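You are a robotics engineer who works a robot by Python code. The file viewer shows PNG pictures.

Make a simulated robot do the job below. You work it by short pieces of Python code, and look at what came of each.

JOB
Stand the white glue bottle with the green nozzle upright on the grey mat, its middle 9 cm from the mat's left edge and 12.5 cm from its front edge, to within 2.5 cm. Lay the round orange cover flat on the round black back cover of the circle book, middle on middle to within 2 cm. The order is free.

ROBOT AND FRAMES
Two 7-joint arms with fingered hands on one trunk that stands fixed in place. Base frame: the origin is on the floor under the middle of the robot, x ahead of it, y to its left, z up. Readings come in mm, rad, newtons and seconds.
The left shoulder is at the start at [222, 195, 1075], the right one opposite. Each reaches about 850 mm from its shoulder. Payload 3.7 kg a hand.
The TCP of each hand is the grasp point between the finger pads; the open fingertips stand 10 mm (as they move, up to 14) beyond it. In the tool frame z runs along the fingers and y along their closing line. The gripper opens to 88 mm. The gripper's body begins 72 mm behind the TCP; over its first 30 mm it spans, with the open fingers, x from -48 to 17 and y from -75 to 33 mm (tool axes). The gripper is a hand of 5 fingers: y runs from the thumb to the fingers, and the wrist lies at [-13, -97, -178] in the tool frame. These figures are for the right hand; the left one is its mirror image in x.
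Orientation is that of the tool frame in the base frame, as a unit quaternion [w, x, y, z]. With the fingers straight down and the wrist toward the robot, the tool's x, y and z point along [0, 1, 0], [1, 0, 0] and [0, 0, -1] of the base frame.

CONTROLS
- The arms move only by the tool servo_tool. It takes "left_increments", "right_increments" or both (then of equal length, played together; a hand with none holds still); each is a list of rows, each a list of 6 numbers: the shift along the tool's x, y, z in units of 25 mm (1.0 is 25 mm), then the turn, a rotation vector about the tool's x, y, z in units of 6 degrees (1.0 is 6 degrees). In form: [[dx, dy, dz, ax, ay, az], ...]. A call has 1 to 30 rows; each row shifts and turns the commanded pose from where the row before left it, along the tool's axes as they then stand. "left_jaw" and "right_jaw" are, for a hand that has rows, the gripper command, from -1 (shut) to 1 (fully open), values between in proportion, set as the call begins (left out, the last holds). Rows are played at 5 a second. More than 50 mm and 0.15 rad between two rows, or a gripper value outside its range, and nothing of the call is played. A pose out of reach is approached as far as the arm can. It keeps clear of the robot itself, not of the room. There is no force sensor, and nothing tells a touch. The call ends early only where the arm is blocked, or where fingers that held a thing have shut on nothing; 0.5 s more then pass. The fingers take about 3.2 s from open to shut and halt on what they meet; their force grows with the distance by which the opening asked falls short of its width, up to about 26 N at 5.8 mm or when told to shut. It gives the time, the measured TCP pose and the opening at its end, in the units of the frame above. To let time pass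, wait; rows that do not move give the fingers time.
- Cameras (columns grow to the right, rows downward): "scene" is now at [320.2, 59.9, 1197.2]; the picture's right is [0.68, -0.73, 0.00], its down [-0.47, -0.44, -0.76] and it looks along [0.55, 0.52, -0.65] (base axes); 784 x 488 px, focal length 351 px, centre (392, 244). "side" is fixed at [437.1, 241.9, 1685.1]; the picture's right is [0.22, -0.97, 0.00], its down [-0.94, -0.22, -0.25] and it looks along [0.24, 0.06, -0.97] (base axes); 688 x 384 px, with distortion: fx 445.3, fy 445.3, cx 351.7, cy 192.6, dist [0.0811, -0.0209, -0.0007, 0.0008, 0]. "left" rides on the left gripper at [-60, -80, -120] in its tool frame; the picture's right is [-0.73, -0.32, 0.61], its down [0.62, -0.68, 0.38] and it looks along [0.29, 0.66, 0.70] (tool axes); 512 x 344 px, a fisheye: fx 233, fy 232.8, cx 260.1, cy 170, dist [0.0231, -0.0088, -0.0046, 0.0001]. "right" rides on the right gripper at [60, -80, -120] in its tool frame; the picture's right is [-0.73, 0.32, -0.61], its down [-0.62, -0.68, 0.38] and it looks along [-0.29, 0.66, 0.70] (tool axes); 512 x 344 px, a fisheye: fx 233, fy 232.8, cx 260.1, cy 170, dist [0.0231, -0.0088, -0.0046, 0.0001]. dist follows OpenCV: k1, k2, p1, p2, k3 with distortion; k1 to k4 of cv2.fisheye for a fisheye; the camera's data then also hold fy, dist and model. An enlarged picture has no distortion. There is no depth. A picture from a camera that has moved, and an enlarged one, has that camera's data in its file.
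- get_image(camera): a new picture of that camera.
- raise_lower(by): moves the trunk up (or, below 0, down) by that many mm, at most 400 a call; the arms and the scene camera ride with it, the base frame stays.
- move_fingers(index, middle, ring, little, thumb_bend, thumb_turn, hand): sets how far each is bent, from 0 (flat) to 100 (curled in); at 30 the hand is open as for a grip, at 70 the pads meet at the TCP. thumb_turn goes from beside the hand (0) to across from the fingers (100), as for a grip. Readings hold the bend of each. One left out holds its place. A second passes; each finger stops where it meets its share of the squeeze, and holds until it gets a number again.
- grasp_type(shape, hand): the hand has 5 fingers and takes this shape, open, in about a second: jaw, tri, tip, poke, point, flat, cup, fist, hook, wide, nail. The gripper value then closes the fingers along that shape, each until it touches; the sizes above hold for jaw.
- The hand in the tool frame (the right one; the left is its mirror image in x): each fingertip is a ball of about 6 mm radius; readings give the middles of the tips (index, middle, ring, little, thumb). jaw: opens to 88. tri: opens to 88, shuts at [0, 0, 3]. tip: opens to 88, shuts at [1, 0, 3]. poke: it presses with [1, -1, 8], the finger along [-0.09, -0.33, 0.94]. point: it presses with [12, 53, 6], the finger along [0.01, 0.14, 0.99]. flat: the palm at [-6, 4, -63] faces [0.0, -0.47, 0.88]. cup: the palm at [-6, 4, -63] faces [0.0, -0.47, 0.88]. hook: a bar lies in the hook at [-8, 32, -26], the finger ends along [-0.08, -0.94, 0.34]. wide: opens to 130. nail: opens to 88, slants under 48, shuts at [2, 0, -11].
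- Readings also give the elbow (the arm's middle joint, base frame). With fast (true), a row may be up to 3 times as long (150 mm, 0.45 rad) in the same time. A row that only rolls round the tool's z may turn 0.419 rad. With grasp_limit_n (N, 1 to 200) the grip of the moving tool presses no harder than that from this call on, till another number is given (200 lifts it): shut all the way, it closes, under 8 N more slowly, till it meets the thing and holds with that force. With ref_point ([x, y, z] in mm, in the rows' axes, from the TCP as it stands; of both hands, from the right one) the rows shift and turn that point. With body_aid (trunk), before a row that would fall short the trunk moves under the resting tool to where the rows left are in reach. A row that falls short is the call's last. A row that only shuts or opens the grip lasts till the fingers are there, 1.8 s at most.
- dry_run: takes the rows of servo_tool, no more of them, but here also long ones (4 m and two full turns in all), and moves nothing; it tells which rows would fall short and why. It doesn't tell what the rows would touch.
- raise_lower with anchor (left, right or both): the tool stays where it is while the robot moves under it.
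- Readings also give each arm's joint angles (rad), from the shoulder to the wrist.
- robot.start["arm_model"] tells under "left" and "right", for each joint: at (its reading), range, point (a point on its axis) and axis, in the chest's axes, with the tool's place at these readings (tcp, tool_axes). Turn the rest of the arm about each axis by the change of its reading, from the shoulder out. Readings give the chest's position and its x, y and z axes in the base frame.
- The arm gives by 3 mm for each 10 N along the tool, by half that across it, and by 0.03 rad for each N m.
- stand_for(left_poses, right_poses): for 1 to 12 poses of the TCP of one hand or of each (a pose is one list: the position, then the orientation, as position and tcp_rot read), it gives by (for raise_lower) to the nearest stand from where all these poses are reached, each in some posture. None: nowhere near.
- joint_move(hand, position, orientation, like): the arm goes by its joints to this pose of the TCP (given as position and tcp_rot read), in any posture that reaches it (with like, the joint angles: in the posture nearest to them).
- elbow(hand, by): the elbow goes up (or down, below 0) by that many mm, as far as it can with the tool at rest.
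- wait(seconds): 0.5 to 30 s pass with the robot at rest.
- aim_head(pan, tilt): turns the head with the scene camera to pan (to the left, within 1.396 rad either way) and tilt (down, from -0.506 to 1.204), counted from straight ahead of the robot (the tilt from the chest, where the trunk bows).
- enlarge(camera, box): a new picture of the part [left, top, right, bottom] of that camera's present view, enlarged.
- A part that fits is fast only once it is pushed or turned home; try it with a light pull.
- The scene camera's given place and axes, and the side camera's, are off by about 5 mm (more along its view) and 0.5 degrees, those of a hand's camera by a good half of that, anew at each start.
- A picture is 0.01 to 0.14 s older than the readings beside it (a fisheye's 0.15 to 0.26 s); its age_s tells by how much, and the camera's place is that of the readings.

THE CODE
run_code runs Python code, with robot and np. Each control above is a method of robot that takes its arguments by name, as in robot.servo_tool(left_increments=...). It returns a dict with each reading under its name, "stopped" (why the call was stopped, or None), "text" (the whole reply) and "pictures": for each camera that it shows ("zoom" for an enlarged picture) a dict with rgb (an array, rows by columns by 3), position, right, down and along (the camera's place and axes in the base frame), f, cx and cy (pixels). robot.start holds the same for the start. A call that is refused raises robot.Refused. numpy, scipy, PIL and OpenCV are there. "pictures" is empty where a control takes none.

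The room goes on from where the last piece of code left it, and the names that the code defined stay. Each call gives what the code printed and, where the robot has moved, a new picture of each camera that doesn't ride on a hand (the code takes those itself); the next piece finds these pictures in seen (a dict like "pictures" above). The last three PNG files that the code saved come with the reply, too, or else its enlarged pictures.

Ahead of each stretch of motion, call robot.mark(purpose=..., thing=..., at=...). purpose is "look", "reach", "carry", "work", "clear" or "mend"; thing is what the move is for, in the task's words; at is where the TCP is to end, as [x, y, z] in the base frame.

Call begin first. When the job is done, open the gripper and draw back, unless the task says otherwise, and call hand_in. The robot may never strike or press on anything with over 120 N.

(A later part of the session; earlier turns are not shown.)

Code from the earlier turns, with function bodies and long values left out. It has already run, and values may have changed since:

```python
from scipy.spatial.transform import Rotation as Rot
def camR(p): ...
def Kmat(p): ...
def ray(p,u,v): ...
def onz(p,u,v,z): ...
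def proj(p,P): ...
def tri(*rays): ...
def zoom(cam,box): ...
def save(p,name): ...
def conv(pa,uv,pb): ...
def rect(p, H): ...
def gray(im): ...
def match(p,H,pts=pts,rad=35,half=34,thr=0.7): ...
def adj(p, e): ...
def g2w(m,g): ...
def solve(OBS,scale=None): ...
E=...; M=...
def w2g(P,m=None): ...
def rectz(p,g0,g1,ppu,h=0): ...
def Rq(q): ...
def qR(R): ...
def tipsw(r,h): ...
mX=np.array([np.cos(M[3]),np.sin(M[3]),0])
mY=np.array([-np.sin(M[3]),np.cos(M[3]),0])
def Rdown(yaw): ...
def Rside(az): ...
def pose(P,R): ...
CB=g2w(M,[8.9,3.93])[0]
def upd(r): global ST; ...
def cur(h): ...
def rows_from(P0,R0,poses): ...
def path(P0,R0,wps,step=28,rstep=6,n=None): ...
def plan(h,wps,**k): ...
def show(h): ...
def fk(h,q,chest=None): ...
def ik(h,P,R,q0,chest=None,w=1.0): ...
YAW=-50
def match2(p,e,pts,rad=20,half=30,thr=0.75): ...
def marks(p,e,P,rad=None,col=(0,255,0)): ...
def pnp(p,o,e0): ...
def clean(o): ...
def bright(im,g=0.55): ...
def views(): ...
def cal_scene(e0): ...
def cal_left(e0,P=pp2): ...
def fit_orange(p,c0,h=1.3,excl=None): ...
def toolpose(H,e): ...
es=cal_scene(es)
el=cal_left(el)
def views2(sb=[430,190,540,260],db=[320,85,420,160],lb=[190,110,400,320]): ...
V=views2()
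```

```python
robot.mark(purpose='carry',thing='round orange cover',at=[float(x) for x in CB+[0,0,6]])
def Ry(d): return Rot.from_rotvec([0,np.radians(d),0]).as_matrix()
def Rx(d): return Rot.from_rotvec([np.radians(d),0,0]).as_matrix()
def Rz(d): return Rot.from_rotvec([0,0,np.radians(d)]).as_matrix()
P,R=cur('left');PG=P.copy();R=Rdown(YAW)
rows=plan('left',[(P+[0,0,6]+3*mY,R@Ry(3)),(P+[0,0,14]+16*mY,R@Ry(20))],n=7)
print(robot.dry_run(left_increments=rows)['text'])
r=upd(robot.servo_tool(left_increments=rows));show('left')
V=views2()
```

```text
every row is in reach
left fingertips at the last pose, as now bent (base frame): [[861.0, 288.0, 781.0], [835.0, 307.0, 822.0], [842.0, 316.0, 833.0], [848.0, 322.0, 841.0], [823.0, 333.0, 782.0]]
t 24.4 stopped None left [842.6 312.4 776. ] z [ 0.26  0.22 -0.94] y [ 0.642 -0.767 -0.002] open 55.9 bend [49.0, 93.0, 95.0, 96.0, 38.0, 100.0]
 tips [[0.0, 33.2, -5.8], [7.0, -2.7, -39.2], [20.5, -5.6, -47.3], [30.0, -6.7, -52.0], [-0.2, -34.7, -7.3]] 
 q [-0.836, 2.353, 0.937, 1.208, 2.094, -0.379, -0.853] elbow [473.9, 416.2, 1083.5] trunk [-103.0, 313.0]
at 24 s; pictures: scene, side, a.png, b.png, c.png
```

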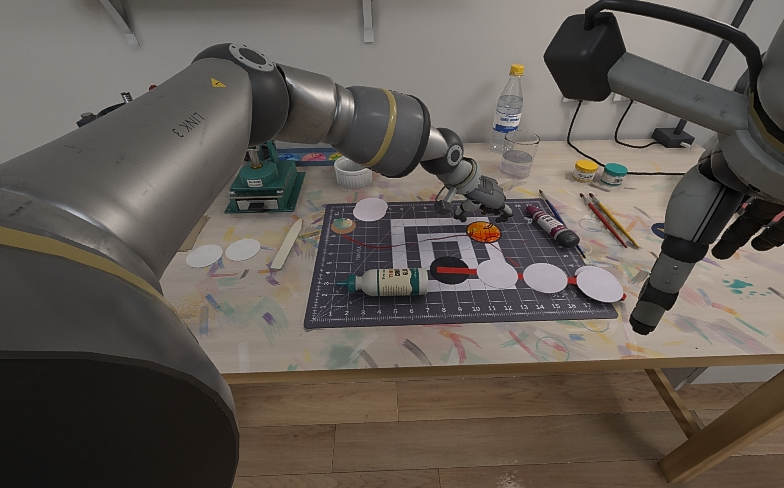

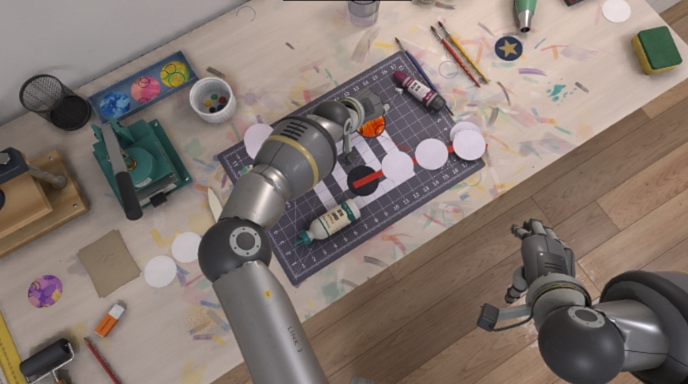

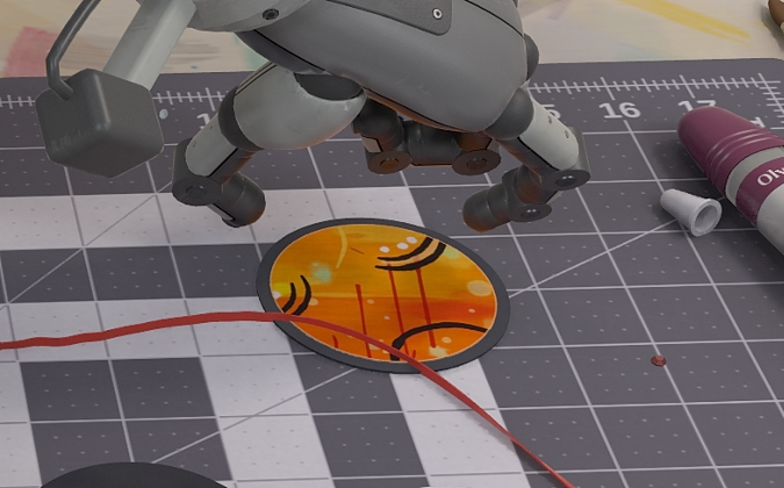

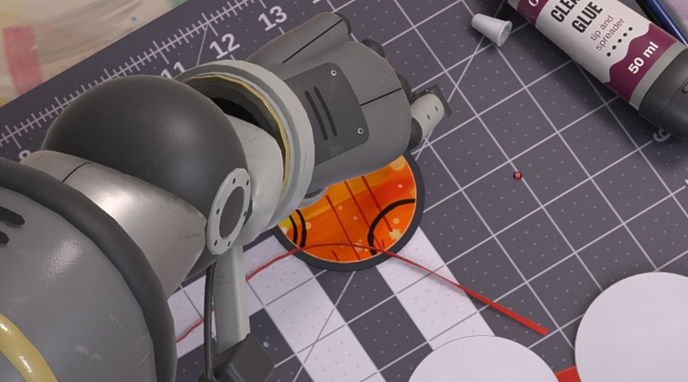

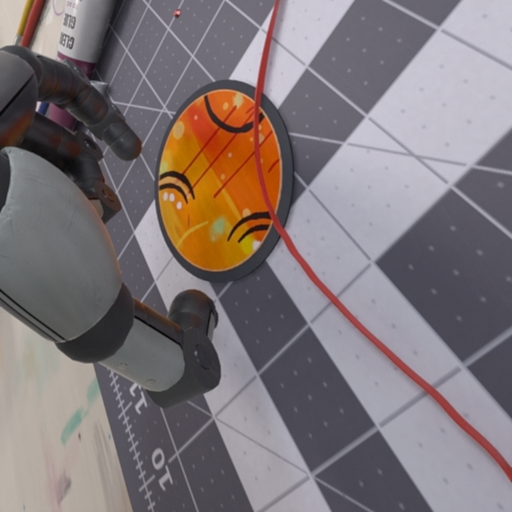

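```python
es=cal_scene(es);el=cal_left(el)
c1=fit_orange(adj(zoom('scene',[448,205,520,250]),es),(12,8));c2=fit_orange(adj(zoom('left',[210,140,360,310]),el),(12,8));print(c1,c2)
c=(c1[0]+c2[0])/2
d=(c-np.array([12.009,8.025]))*M[4];print(d)
assert np.linalg.norm(d)<10
robot.mark(purpose='mend',thing='round orange cover',at=[float(x) for x in PG+d[0]*mX+d[1]*mY])
P0=PG+[0,0,14]+16*mY;R=Rdown(YAW);PG=PG+d[0]*mX+d[1]*mY
rows=rows_from(P0,R@Ry(20),path(P0,R@Ry(20),[(PG+[0,0,8],R),(PG+[0,0,0.3],R)],step=4,rstep=6,n=8))
r=upd(robot.servo_tool(left_increments=rows,left_jaw=60/44-1));show('left')
V=views();es=cal_scene(es);el=cal_left(el);print('tcp',w2g(toolpose(V[2],el)))
```

```text
left 16 0.08846817077252922 [718.234 312.457 866.984]
(array([12.235,  8.006]), np.float64(31.45030905475992), np.int64(900)) (array([12.195,  8.02 ]), np.float64(31.31267225510043), np.int64(800))
[ 5.21  -0.306]
t 26.3 stopped None left [835.9 295.3 763.6] z [ 0.  0. -1.] y [ 0.64  -0.769  0.   ] open 59.3 bend [46.0, 93.0, 95.0, 96.0, 38.0, 100.0]
 tips [[0.6, 35.6, -3.8], [7.0, -2.7, -39.2], [20.5, -5.6, -47.3], [30.0, -6.7, -52.0], [0.5, -37.3, -5.1]] 
 q [-1.019, 2.44, 1.196, 0.871, 2.41, -0.801, -1.075] elbow [493.1, 388.6, 1045.6] trunk [-103.0, 313.0]
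left 18 0.12337245186883194 [738.171 319.551 883.95 ]
tcp [[12.233  8.006  2.322]]
at 26 s; pictures: scene, side, a.png, b.png
```

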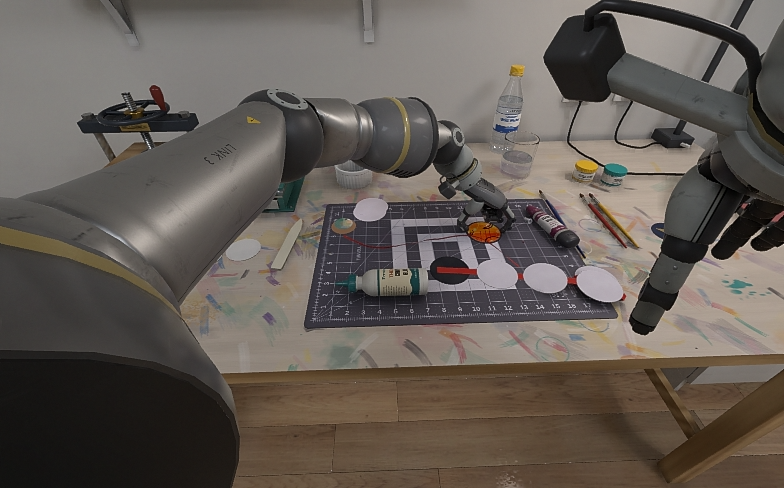

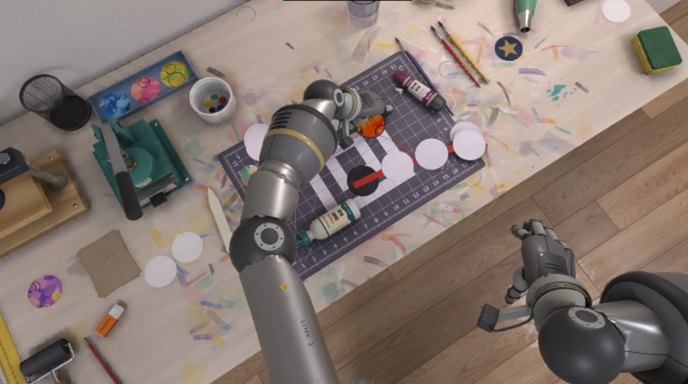

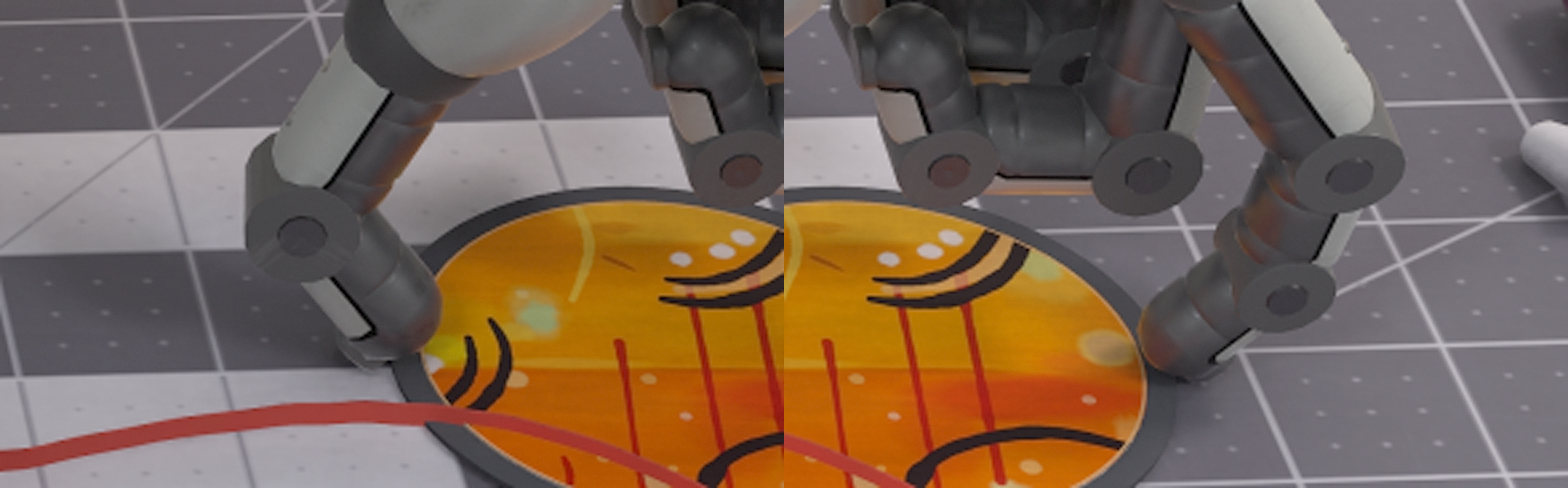

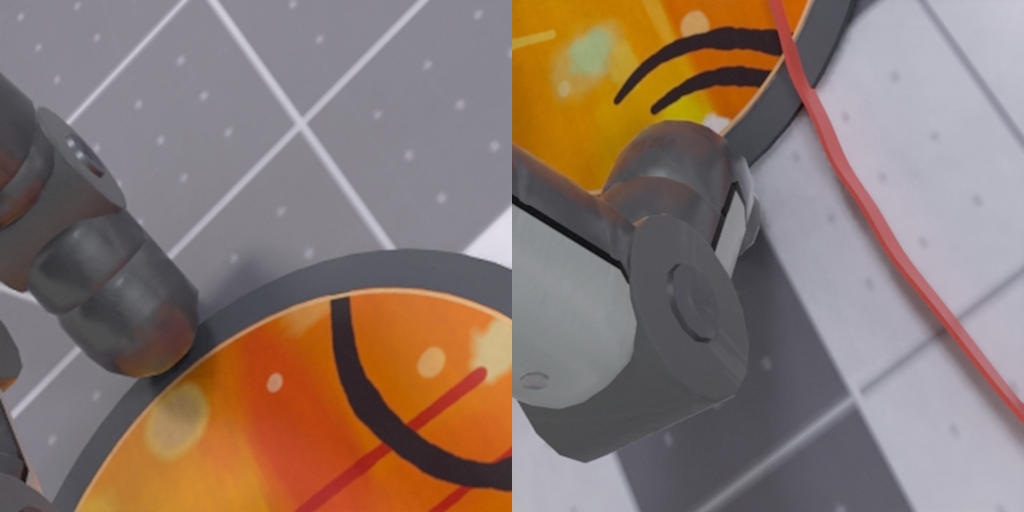

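```python
robot.mark(purpose='reach',thing='round orange cover',at=[836,295,759])
r=upd(robot.servo_tool(left_increments=[[0,0,1.5/25,0,0,0],[0,0,1.5/25,0,0,0],[0,0,1.2/25,0,0,0],[0,0,0.8/25,0,0,0],[0]*6,[0]*6,[0]*6],left_jaw=40/44-1,grasp_limit_n=5));show('left')
V=views2();es=cal_scene(es);el=cal_left(el);print('tcp',w2g(toolpose(V[2],el)))
```

```text
t 28.2 stopped None left [836.2 295.9 757.5] z [-0.003  0.001 -1.   ] y [ 0.64  -0.769 -0.003] open 38.4 bend [61.0, 96.0, 98.0, 98.0, 40.0, 100.0]
 tips [[-0.4, 25.5, -10.6], [6.9, -3.0, -43.1], [20.4, -6.4, -50.3], [30.4, -6.4, -53.6], [-0.5, -26.7, -11.1]] 
 q [-1.033, 2.447, 1.199, 0.855, 2.414, -0.799, -1.086] elbow [494.6, 387.0, 1038.9] trunk [-103.0, 313.0]
left 15 0.06606550212272566 [738.698 319.387 876.327]
tcp [[12.257  8.017 -5.21 ]]
at 29 s; pictures: scene, side, a.png, b.png, c.png
```

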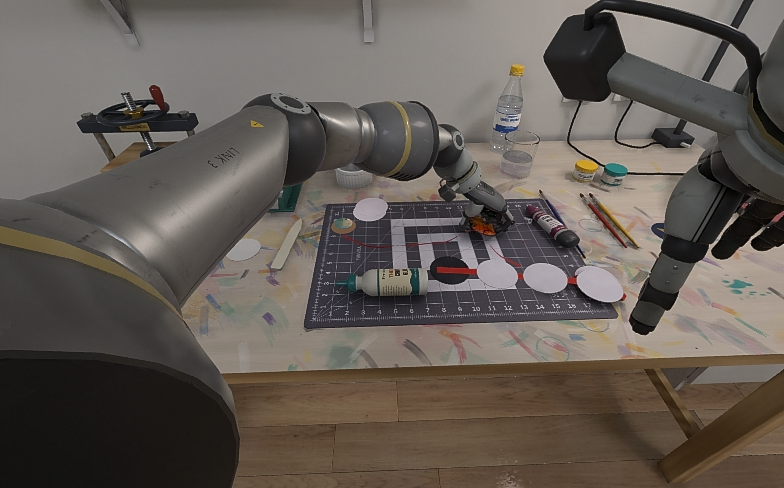

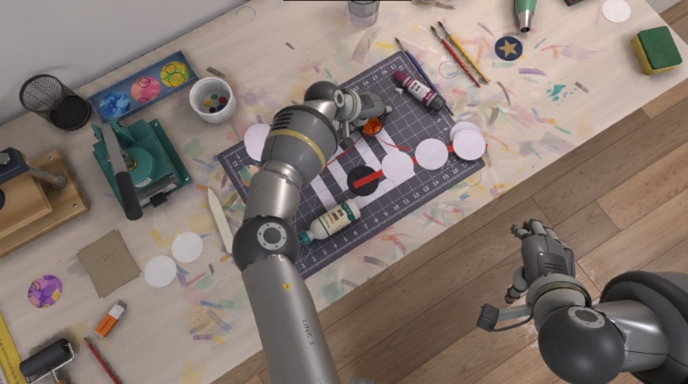

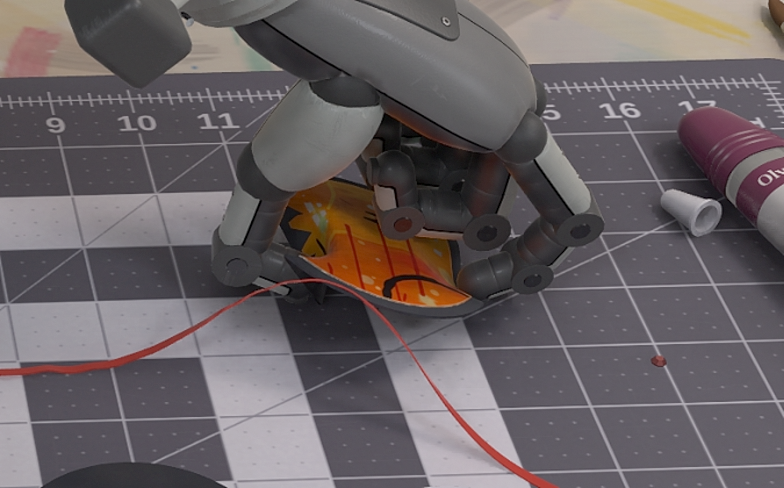

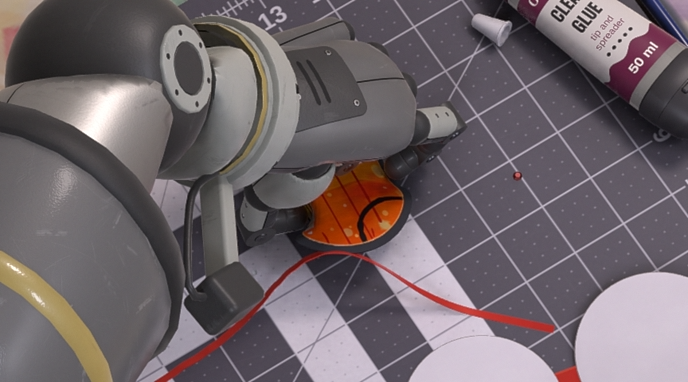

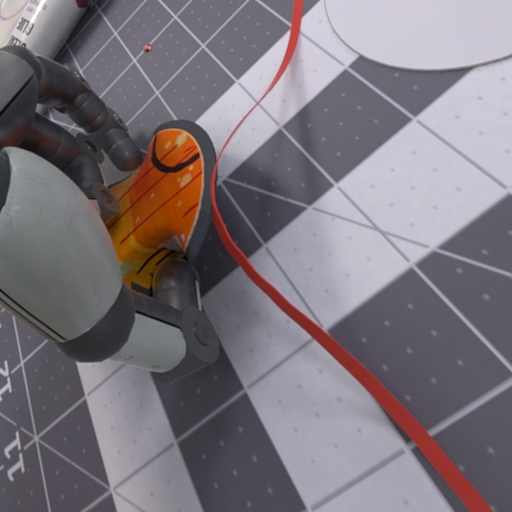

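```python
robot.mark(purpose='carry',thing='round orange cover',at=[float(x) for x in CB+[0,0,0]])
P,R=cur('left');R=Rdown(YAW)
rows=rows_from(P,R,path(P,R,[(P+[0,0,4]+9*mY,R),(P+[0,0,20]+14*mY-3*mX,R)],step=5,n=6))
r=upd(robot.servo_tool(left_increments=rows));show('left')
V=views2();es=cal_scene(es);el=cal_left(el);print('tcp',w2g(toolpose(V[2],el)))
```

```text
t 30.2 stopped None left [843.4 306.7 776.5] z [-0.005  0.002 -1.   ] y [ 0.64  -0.769 -0.005] open 40.7 bend [60.0, 93.0, 95.0, 96.0, 39.0, 100.0]
 tips [[-1.2, 26.2, -10.3], [7.4, -3.7, -38.8], [21.2, -5.1, -47.2], [31.2, -7.0, -52.1], [-1.7, -27.0, -10.9]] 
 q [-1.012, 2.456, 1.213, 0.796, 2.421, -0.864, -1.103] elbow [497.4, 382.2, 1045.8] trunk [-103.0, 313.0]
left 21 0.10287736420777094 [745.899 331.025 894.815]
tcp [[12.127  8.541 13.121]]
at 30 s; pictures: scene, side, a.png, b.png, c.png
```

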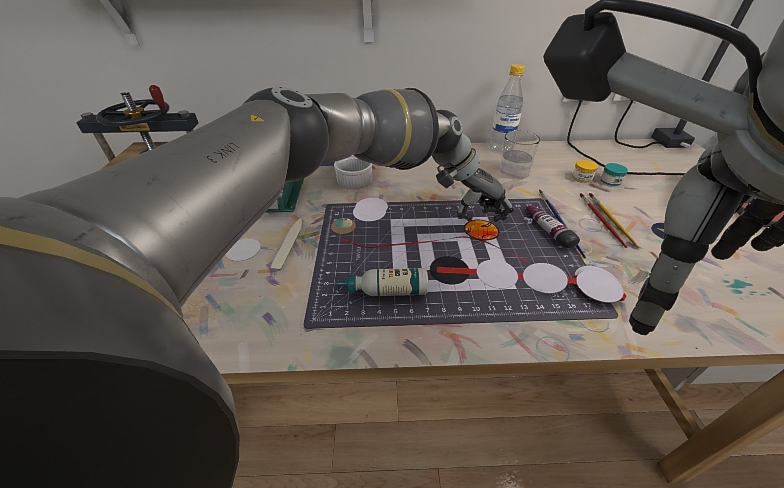

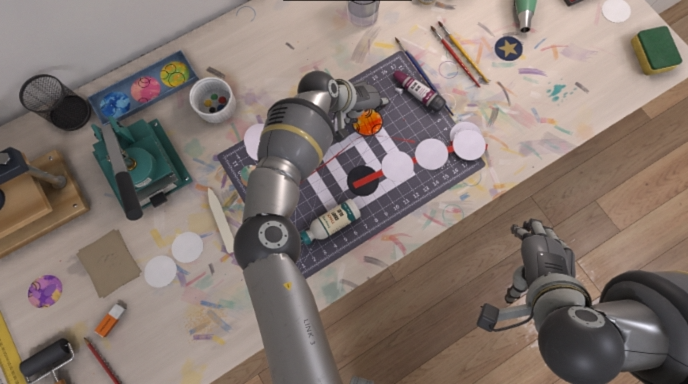

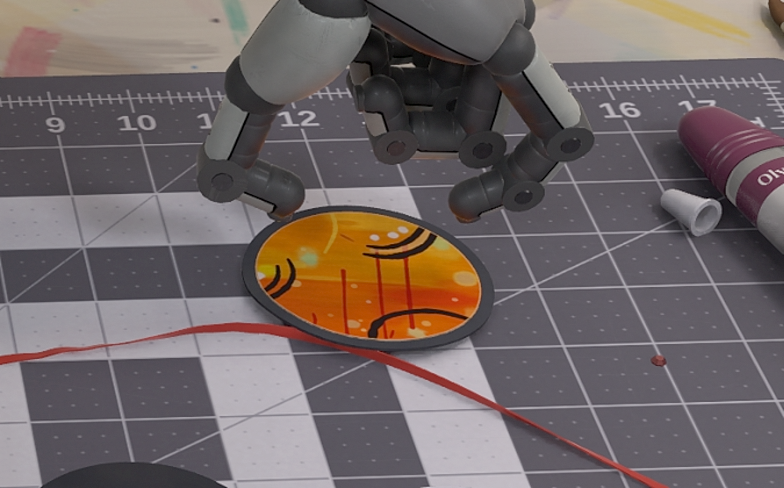

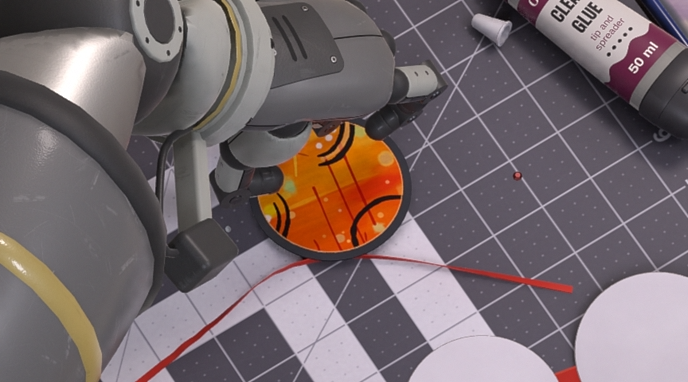

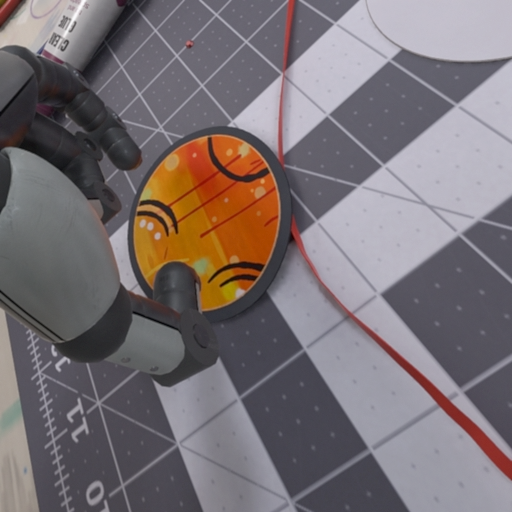

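```python
zz=adj(zoom('scene',[448,205,520,250]),es);zd_=adj(zoom('side',[335,95,405,150]),E['side'])
for h in (1.3,2.5,4): print(h,fit_orange(zz,(12,8.2),h),fit_orange(zd_,(12,8.2),h))
c=fit_orange(zd_,(12,8.2),2.8)[0]
CMD=PG+[0,0,0.3-5+20]+14*mY-3*mX     # commanded pose, in the frame in which PG was centred on the cover
cprev=(c1[0]+c2[0])/2;d=(c-cprev)*M[4];print(d);assert np.linalg.norm(d)<20
PG=PG+d[0]*mX+d[1]*mY;R=Rdown(YAW)
robot.mark(purpose='mend',thing='round orange cover',at=[float(PG[0]),float(PG[1]),770.])
tgt=np.r_[PG[:2],CMD[2]+6]
r=upd(robot.servo_tool(left_increments=rows_from(CMD,R,path(CMD,R,[(tgt,R)],n=2))));CMD=tgt
r=upd(robot.grasp_type(shape='tri',hand='left'));show('left')
V=views2();es=cal_scene(es);el=cal_left(el);print('tcp',w2g(toolpose(V[2],el)))
```

```text
1.3 (array([12.107,  8.233]), np.float64(31.56014324637523), np.int64(568)) (array([12.178,  8.211]), np.float64(29.94228304947575), np.int64(349))
2.5 (array([12.087,  8.174]), np.float64(31.499917090732744), np.int64(536)) (array([12.126,  8.273]), np.float64(31.9955855094674), np.int64(384))
4 (array([12.061,  8.102]), np.float64(31.344972232680245), np.int64(554)) (array([12.112,  8.258]), np.float64(32.06835031745402), np.int64(387))
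[-2.299  6.753]
t 32.0 stopped None left [838.9 301.2 783.5] z [-0.005  0.002 -1.   ] y [ 0.64  -0.769 -0.005] open 79.5 bend [32.0, 36.0, 95.0, 96.0, 34.0, 98.0]
 tips [[-6.9, 46.3, 3.7], [7.9, 42.8, 3.7], [21.2, -5.1, -47.2], [31.2, -7.0, -52.1], [-1.3, -49.9, 0.9]] 
 q [-0.983, 2.429, 1.194, 0.871, 2.4, -0.838, -1.059] elbow [490.6, 388.8, 1054.3] trunk [-103.0, 313.0]
left 18 0.10647142493751005 [741.045 325.628 902.114]
tcp [[12.136  8.255 20.326]]
at 32 s; pictures: scene, side, a.png, b.png, c.png
```

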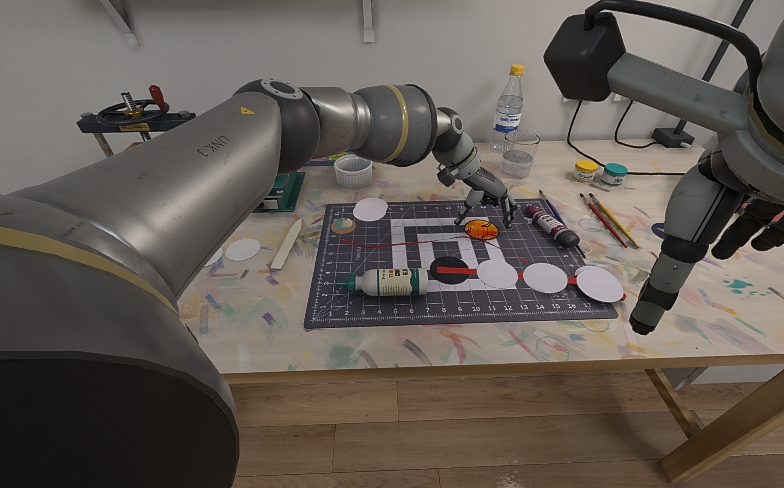

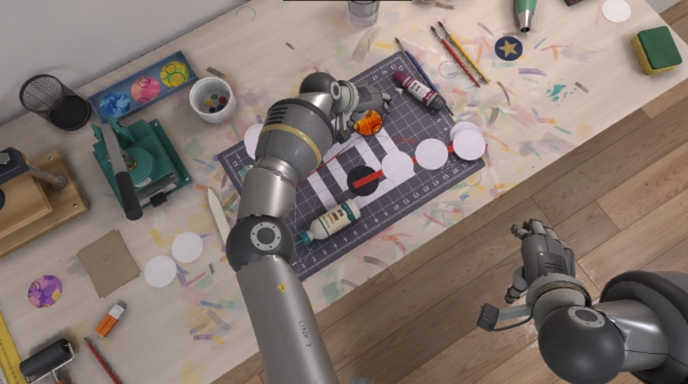

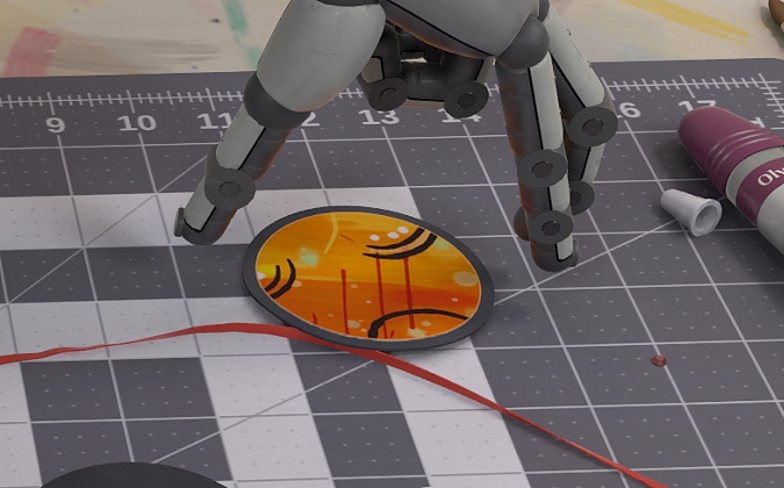

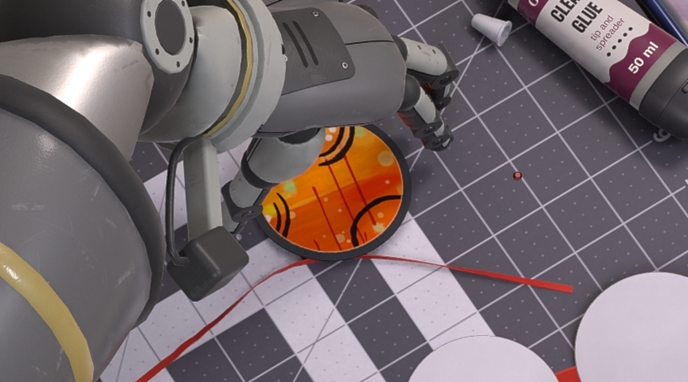

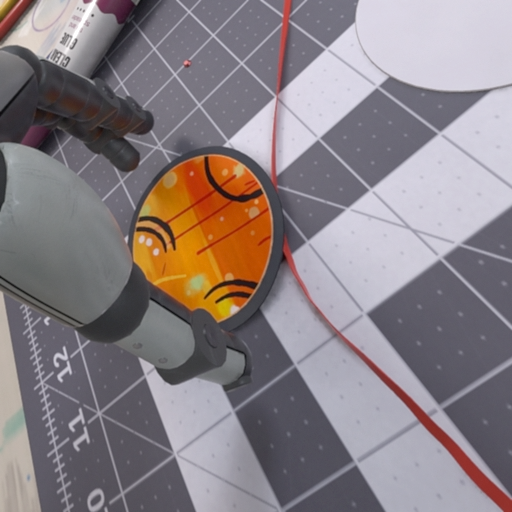

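```python
print(w2g(onz(adj(V[1],E['side']),332,186,M[2]+2.5)),fit_orange(adj(V[2],el),(12,8.2),2.5),fit_orange(adj(V[0],es),(12,8.2),2.5))
tgt=CMD-0.7*mX-1.3*mY;tgt[2]=770.5
r=upd(robot.servo_tool(left_increments=rows_from(CMD,R,path(CMD,R,[(tgt,R)],n=5)),left_jaw=72/44-1));CMD=tgt;show('left')
V=views();es=cal_scene(es);el=cal_left(el);print('tcp',w2g(toolpose(V[2],el)))
```

```text
[[12.13   8.195  2.5  ]] (array([12.102,  8.239]), np.float64(30.31504445163485), np.int64(364)) (array([12.085,  8.184]), np.float64(31.4611249391766), np.int64(560))
t 33.6 stopped None left [837.8 302.8 771.4] z [ 0.003 -0.003 -1.   ] y [ 0.641 -0.767  0.004] open 70.3 bend [37.0, 38.0, 95.0, 96.0, 38.0, 98.0]
 tips [[-7.6, 41.7, 4.6], [8.1, 41.5, 2.8], [21.2, -5.1, -47.2], [29.2, -6.7, -52.1], [0.3, -42.5, 1.3]] 
 q [-1.016, 2.436, 1.208, 0.852, 2.41, -0.824, -1.086] elbow [491.6, 392.1, 1045.2] trunk [-103.0, 313.0]
left 17 0.08106597174820251 [739.915 325.63  889.586]
tcp [[12.13   8.231  8.33 ]]
at 34 s; pictures: scene, side, a.png, b.png
```

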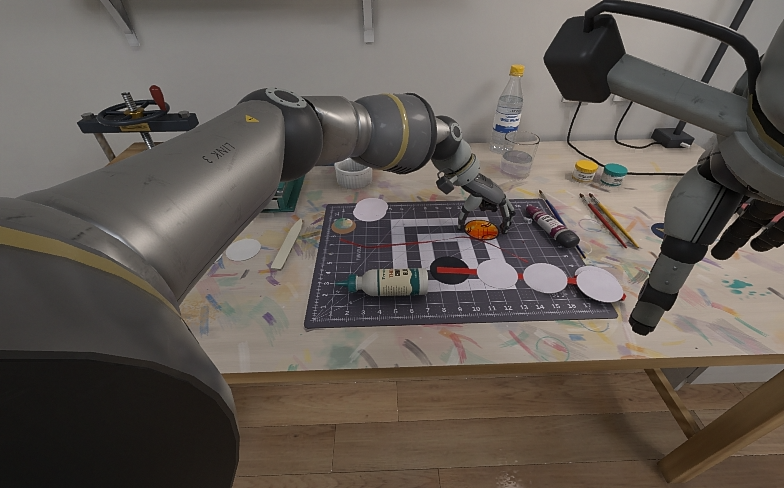

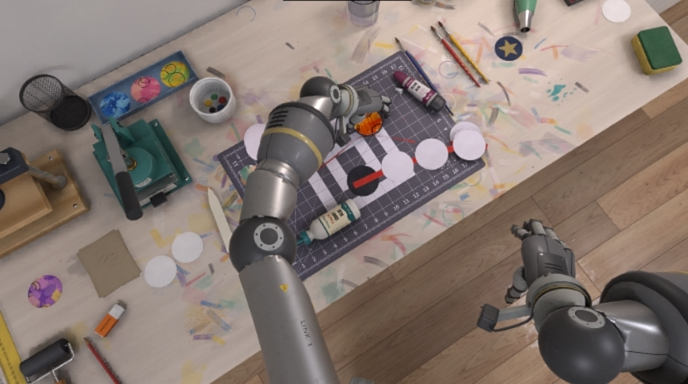

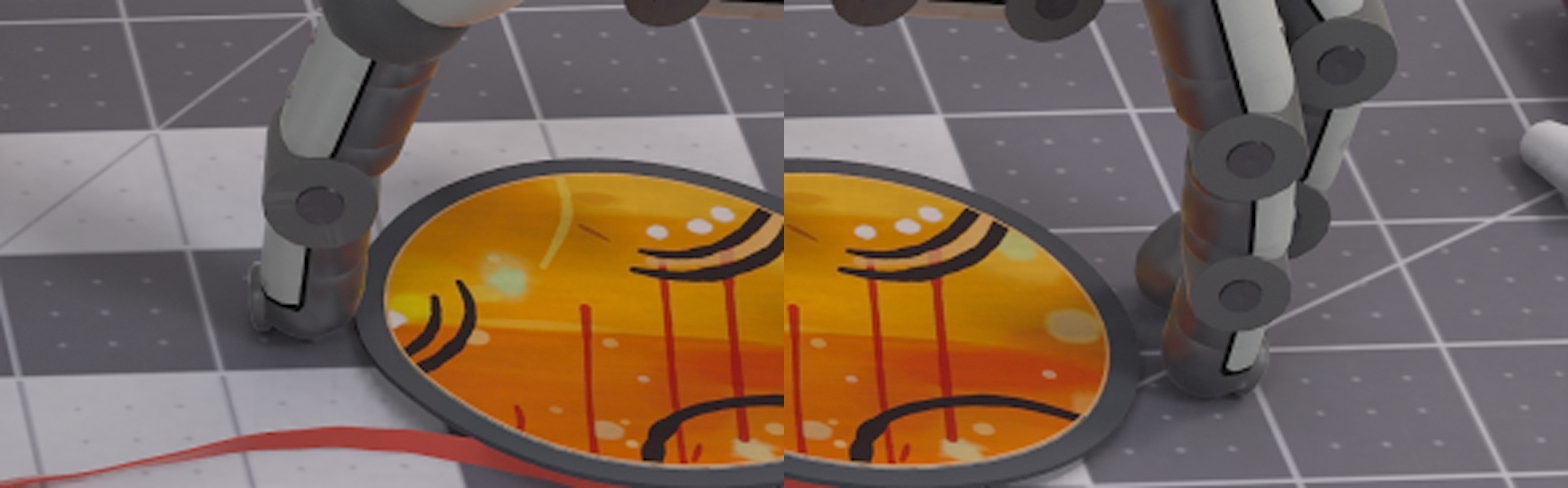

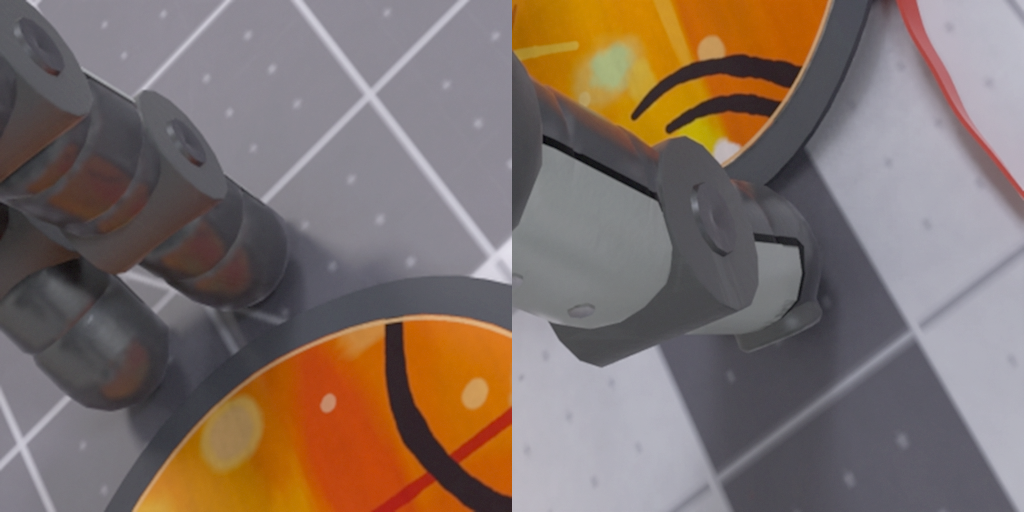

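```python
robot.mark(purpose='reach',thing='round orange cover',at=[838,303,770])
r=upd(robot.servo_tool(left_increments=[[0,0,1/25,-1.5/6,0,0]]));CMD=CMD+[0,0,-1];RC=R@Rx(-1.5)
r=upd(robot.servo_tool(left_increments=[[0]*6],left_jaw=30/44-1,grasp_limit_n=7.5));show('left')
V=views2()
```

```text
t 35.8 stopped None left [836.7 303.6 771.6] z [ 0.014 -0.01  -1.   ] y [ 0.642 -0.766  0.017] open 46.9 bend [53.0, 51.0, 98.0, 99.0, 47.0, 100.0]
 tips [[-6.9, 25.1, 2.5], [6.9, 27.0, 2.9], [21.2, -5.8, -50.5], [30.8, -6.6, -55.5], [0.2, -32.6, 2.4]] 
 q [-1.019, 2.428, 1.216, 0.859, 2.416, -0.817, -1.096] elbow [491.7, 390.8, 1045.1] trunk [-103.0, 313.0]
at 36 s; pictures: scene, side, a.png, b.png, c.png
```

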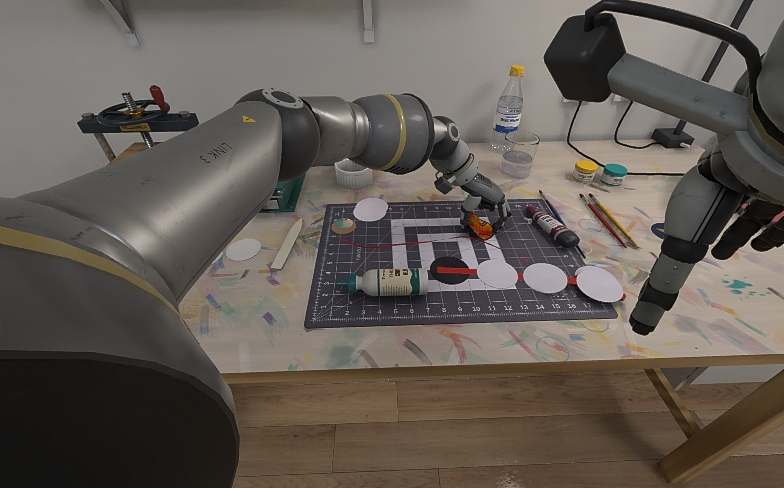

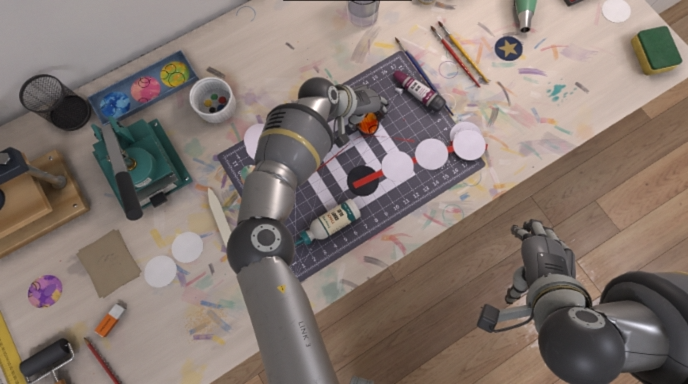

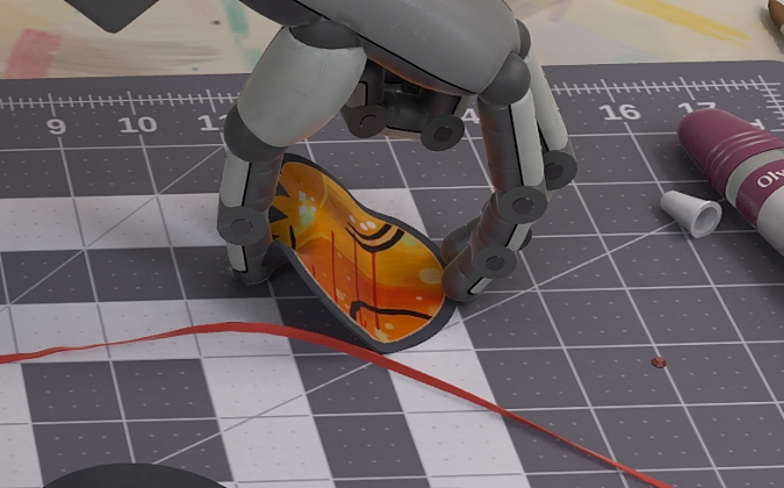

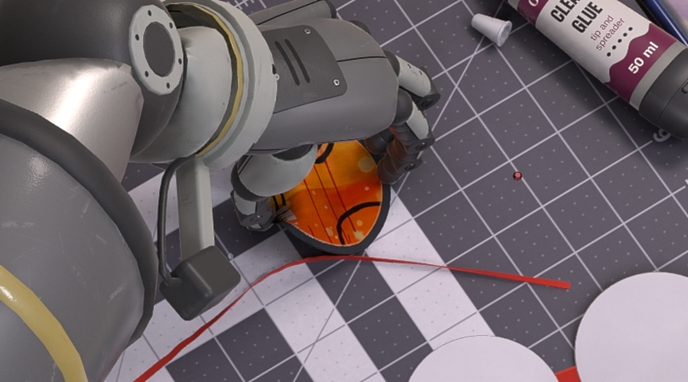

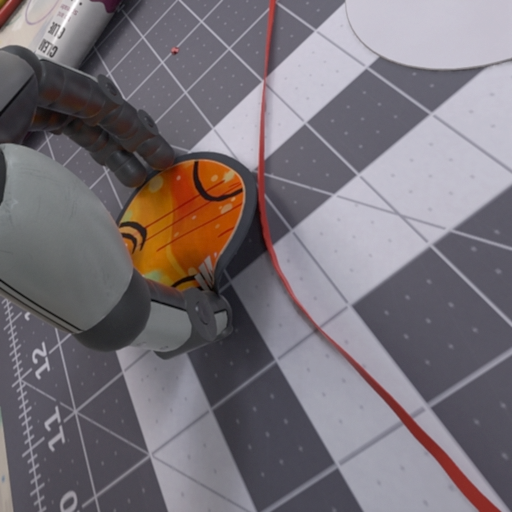

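```python
r=upd(robot.servo_tool(left_increments=[[0,0,-0.4/25,0,0,0]]*5));CMD=CMD+[0,0,2];show('left')
V=views2()
```

```text
t 37.3 stopped None left [838.  301.3 772. ] z [ 0.016 -0.015 -1.   ] y [ 0.64  -0.768  0.022] open 26.4 bend [61.0, 60.0, 100.0, 100.0, 57.0, 100.0]
 tips [[-6.4, 16.6, 4.0], [7.6, 16.4, 1.8], [20.6, -5.2, -52.8], [30.9, -6.0, -56.2], [-0.2, -17.7, 1.9]] 
 q [-1.021, 2.424, 1.22, 0.866, 2.417, -0.812, -1.098] elbow [489.9, 394.8, 1043.1] trunk [-103.0, 313.0]
at 37 s; pictures: scene, side, a.png, b.png, c.png
```

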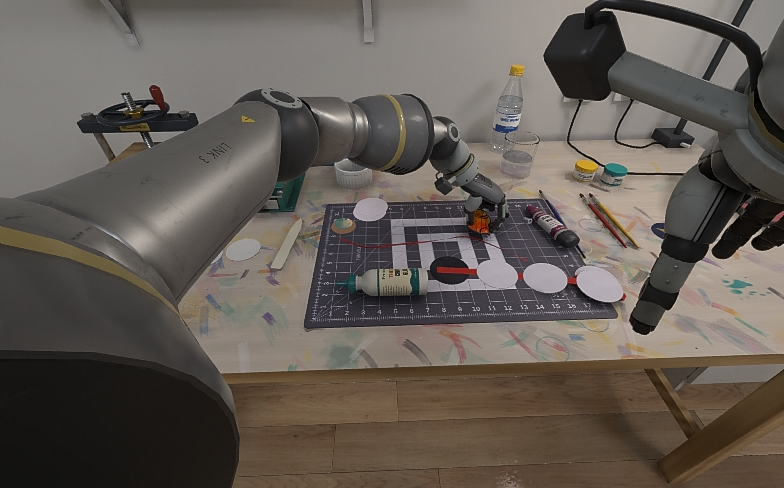

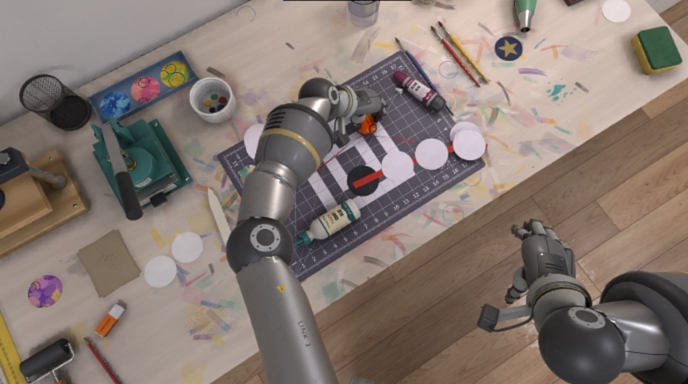

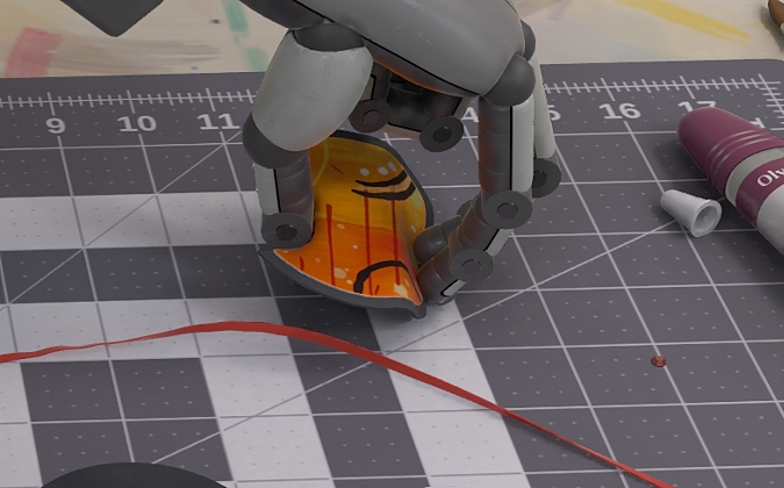

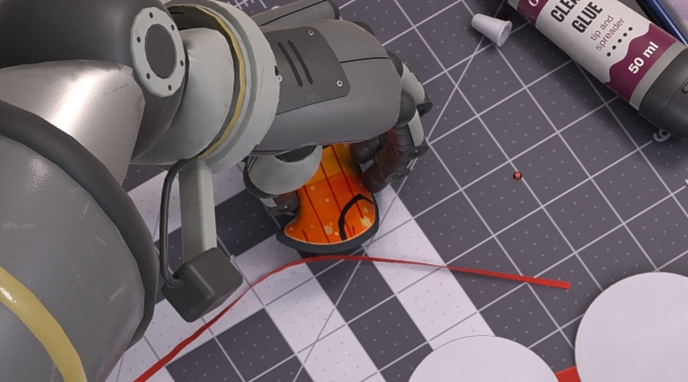

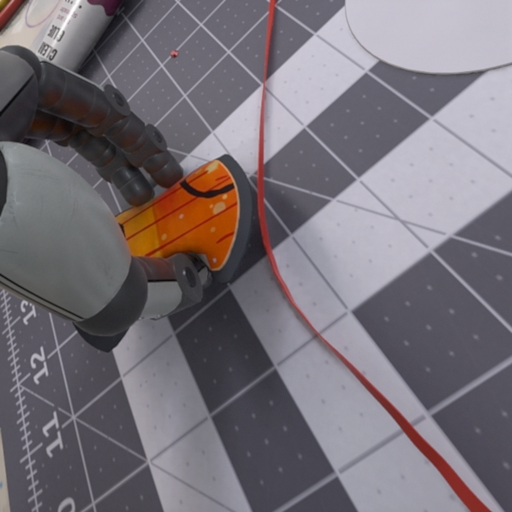

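```python
robot.mark(purpose='carry',thing='round orange cover',at=[float(x) for x in CB+[0,0,12]])
tgt=CMD+[0,0,18]-2*mX
r=upd(robot.servo_tool(left_increments=rows_from(CMD,RC,path(CMD,RC,[(tgt,RC)],n=4)),left_jaw=22/44-1));CMD=tgt;show('left')
V=views2(sb=[410,185,560,295])
```

```text
t 38.6 stopped None left [836.  304.  787.4] z [ 0.014 -0.016 -1.   ] y [ 0.641 -0.767  0.022] open 20.7 bend [62.0, 62.0, 98.0, 99.0, 61.0, 100.0]
 tips [[-6.5, 14.9, 3.0], [6.5, 14.8, 2.0], [21.0, -4.6, -50.5], [30.9, -7.2, -54.9], [-1.1, -15.3, 1.9]] 
 q [-0.983, 2.402, 1.208, 0.904, 2.402, -0.82, -1.066] elbow [487.7, 400.6, 1052.5] trunk [-103.0, 313.0]
at 39 s; pictures: scene, side, a.png, b.png, c.png
```

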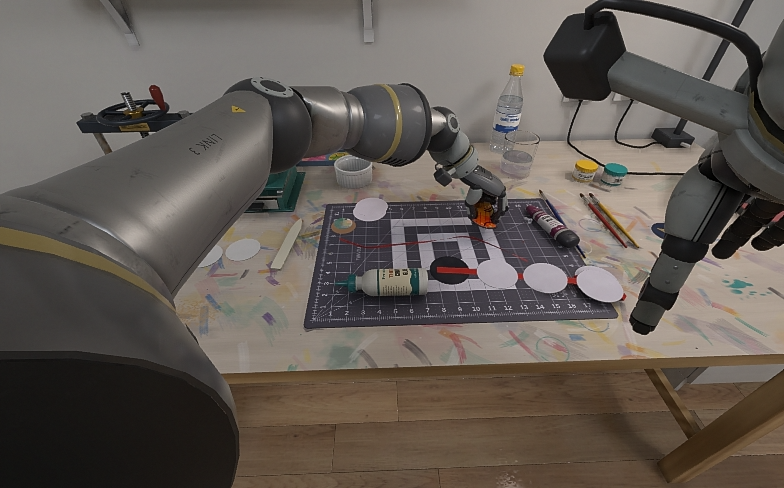

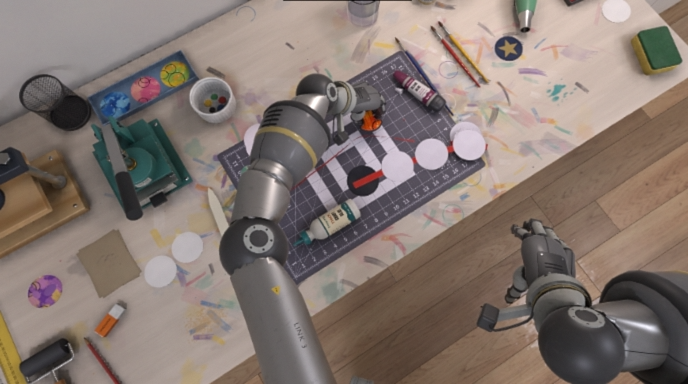

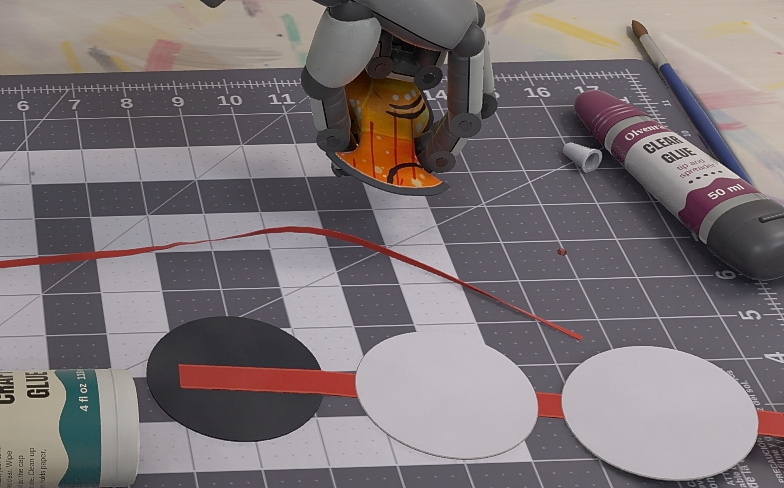

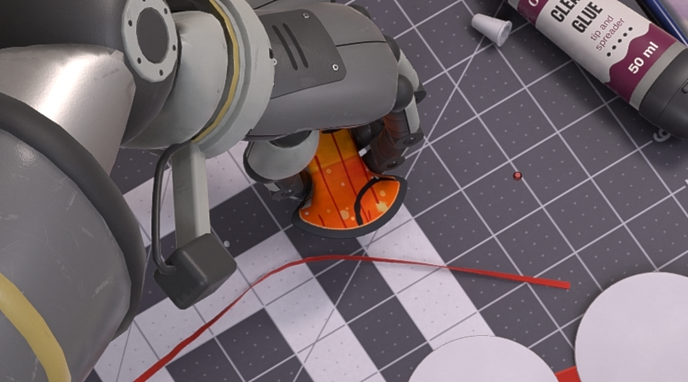

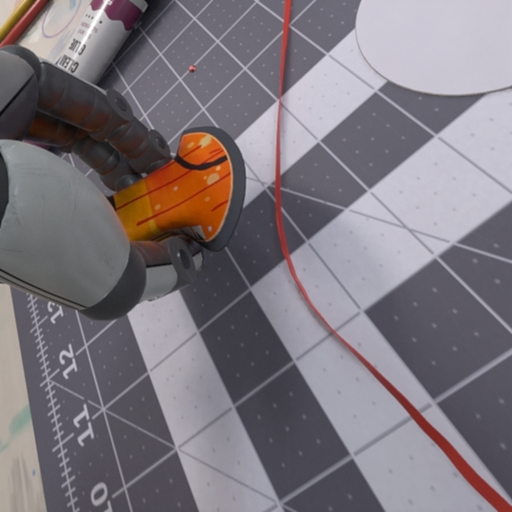

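```python
CG=CMD-[0,0,18]+2*mX
d=(np.array([8.9,3.94])-np.array([12.13,8.23]))*M[4]
PB=CG+d[0]*mX+d[1]*mY;PB[2]=781;print(PB,CB)
RB=Rdown(20)@Rx(-1)
mid=(CMD+PB)/2;mid[2]=806
near=PB+0.12*(CMD-PB);near[2]=797
rows=rows_from(CMD,RC,path(CMD,RC,[(mid,Rdown(-12)),(near,Rdown(15)),(PB,RB)],step=18,rstep=6.5))
dr=robot.dry_run(left_increments=rows)['text'];print(len(rows),dr)
assert 'every row' in dr
r=upd(robot.servo_tool(left_increments=rows));CMD=PB;RC=RB;show('left')
V=views2(sb=[390,215,510,305],db=[310,140,420,220])
```

```text
[703.646 283.265 781.   ] [701.818 284.972 761.669]
16 every row is in reach
left fingertips at the last pose, as now bent (base frame): [[720.0, 281.0, 776.0], [715.0, 294.0, 777.0], [691.0, 300.0, 830.0], [686.0, 309.0, 834.0], [689.0, 278.0, 777.0]]
t 42.5 stopped None left [703.2 282.2 780.2] z [ 0.015  0.011 -1.   ] y [0.94  0.341 0.018] open 21.9 bend [61.0, 61.0, 97.0, 98.0, 60.0, 100.0]
 tips [[-7.3, 16.1, 2.5], [6.3, 17.0, 3.1], [21.1, -5.6, -49.1], [29.9, -6.4, -53.5], [-0.2, -16.4, 2.2]] 
 q [-0.489, 2.302, 0.565, 1.965, 0.752, -0.88, 1.881] elbow [444.5, 430.3, 1155.4] trunk [-103.0, 313.0]
at 42 s; pictures: scene, side, a.png, b.png, c.png
```

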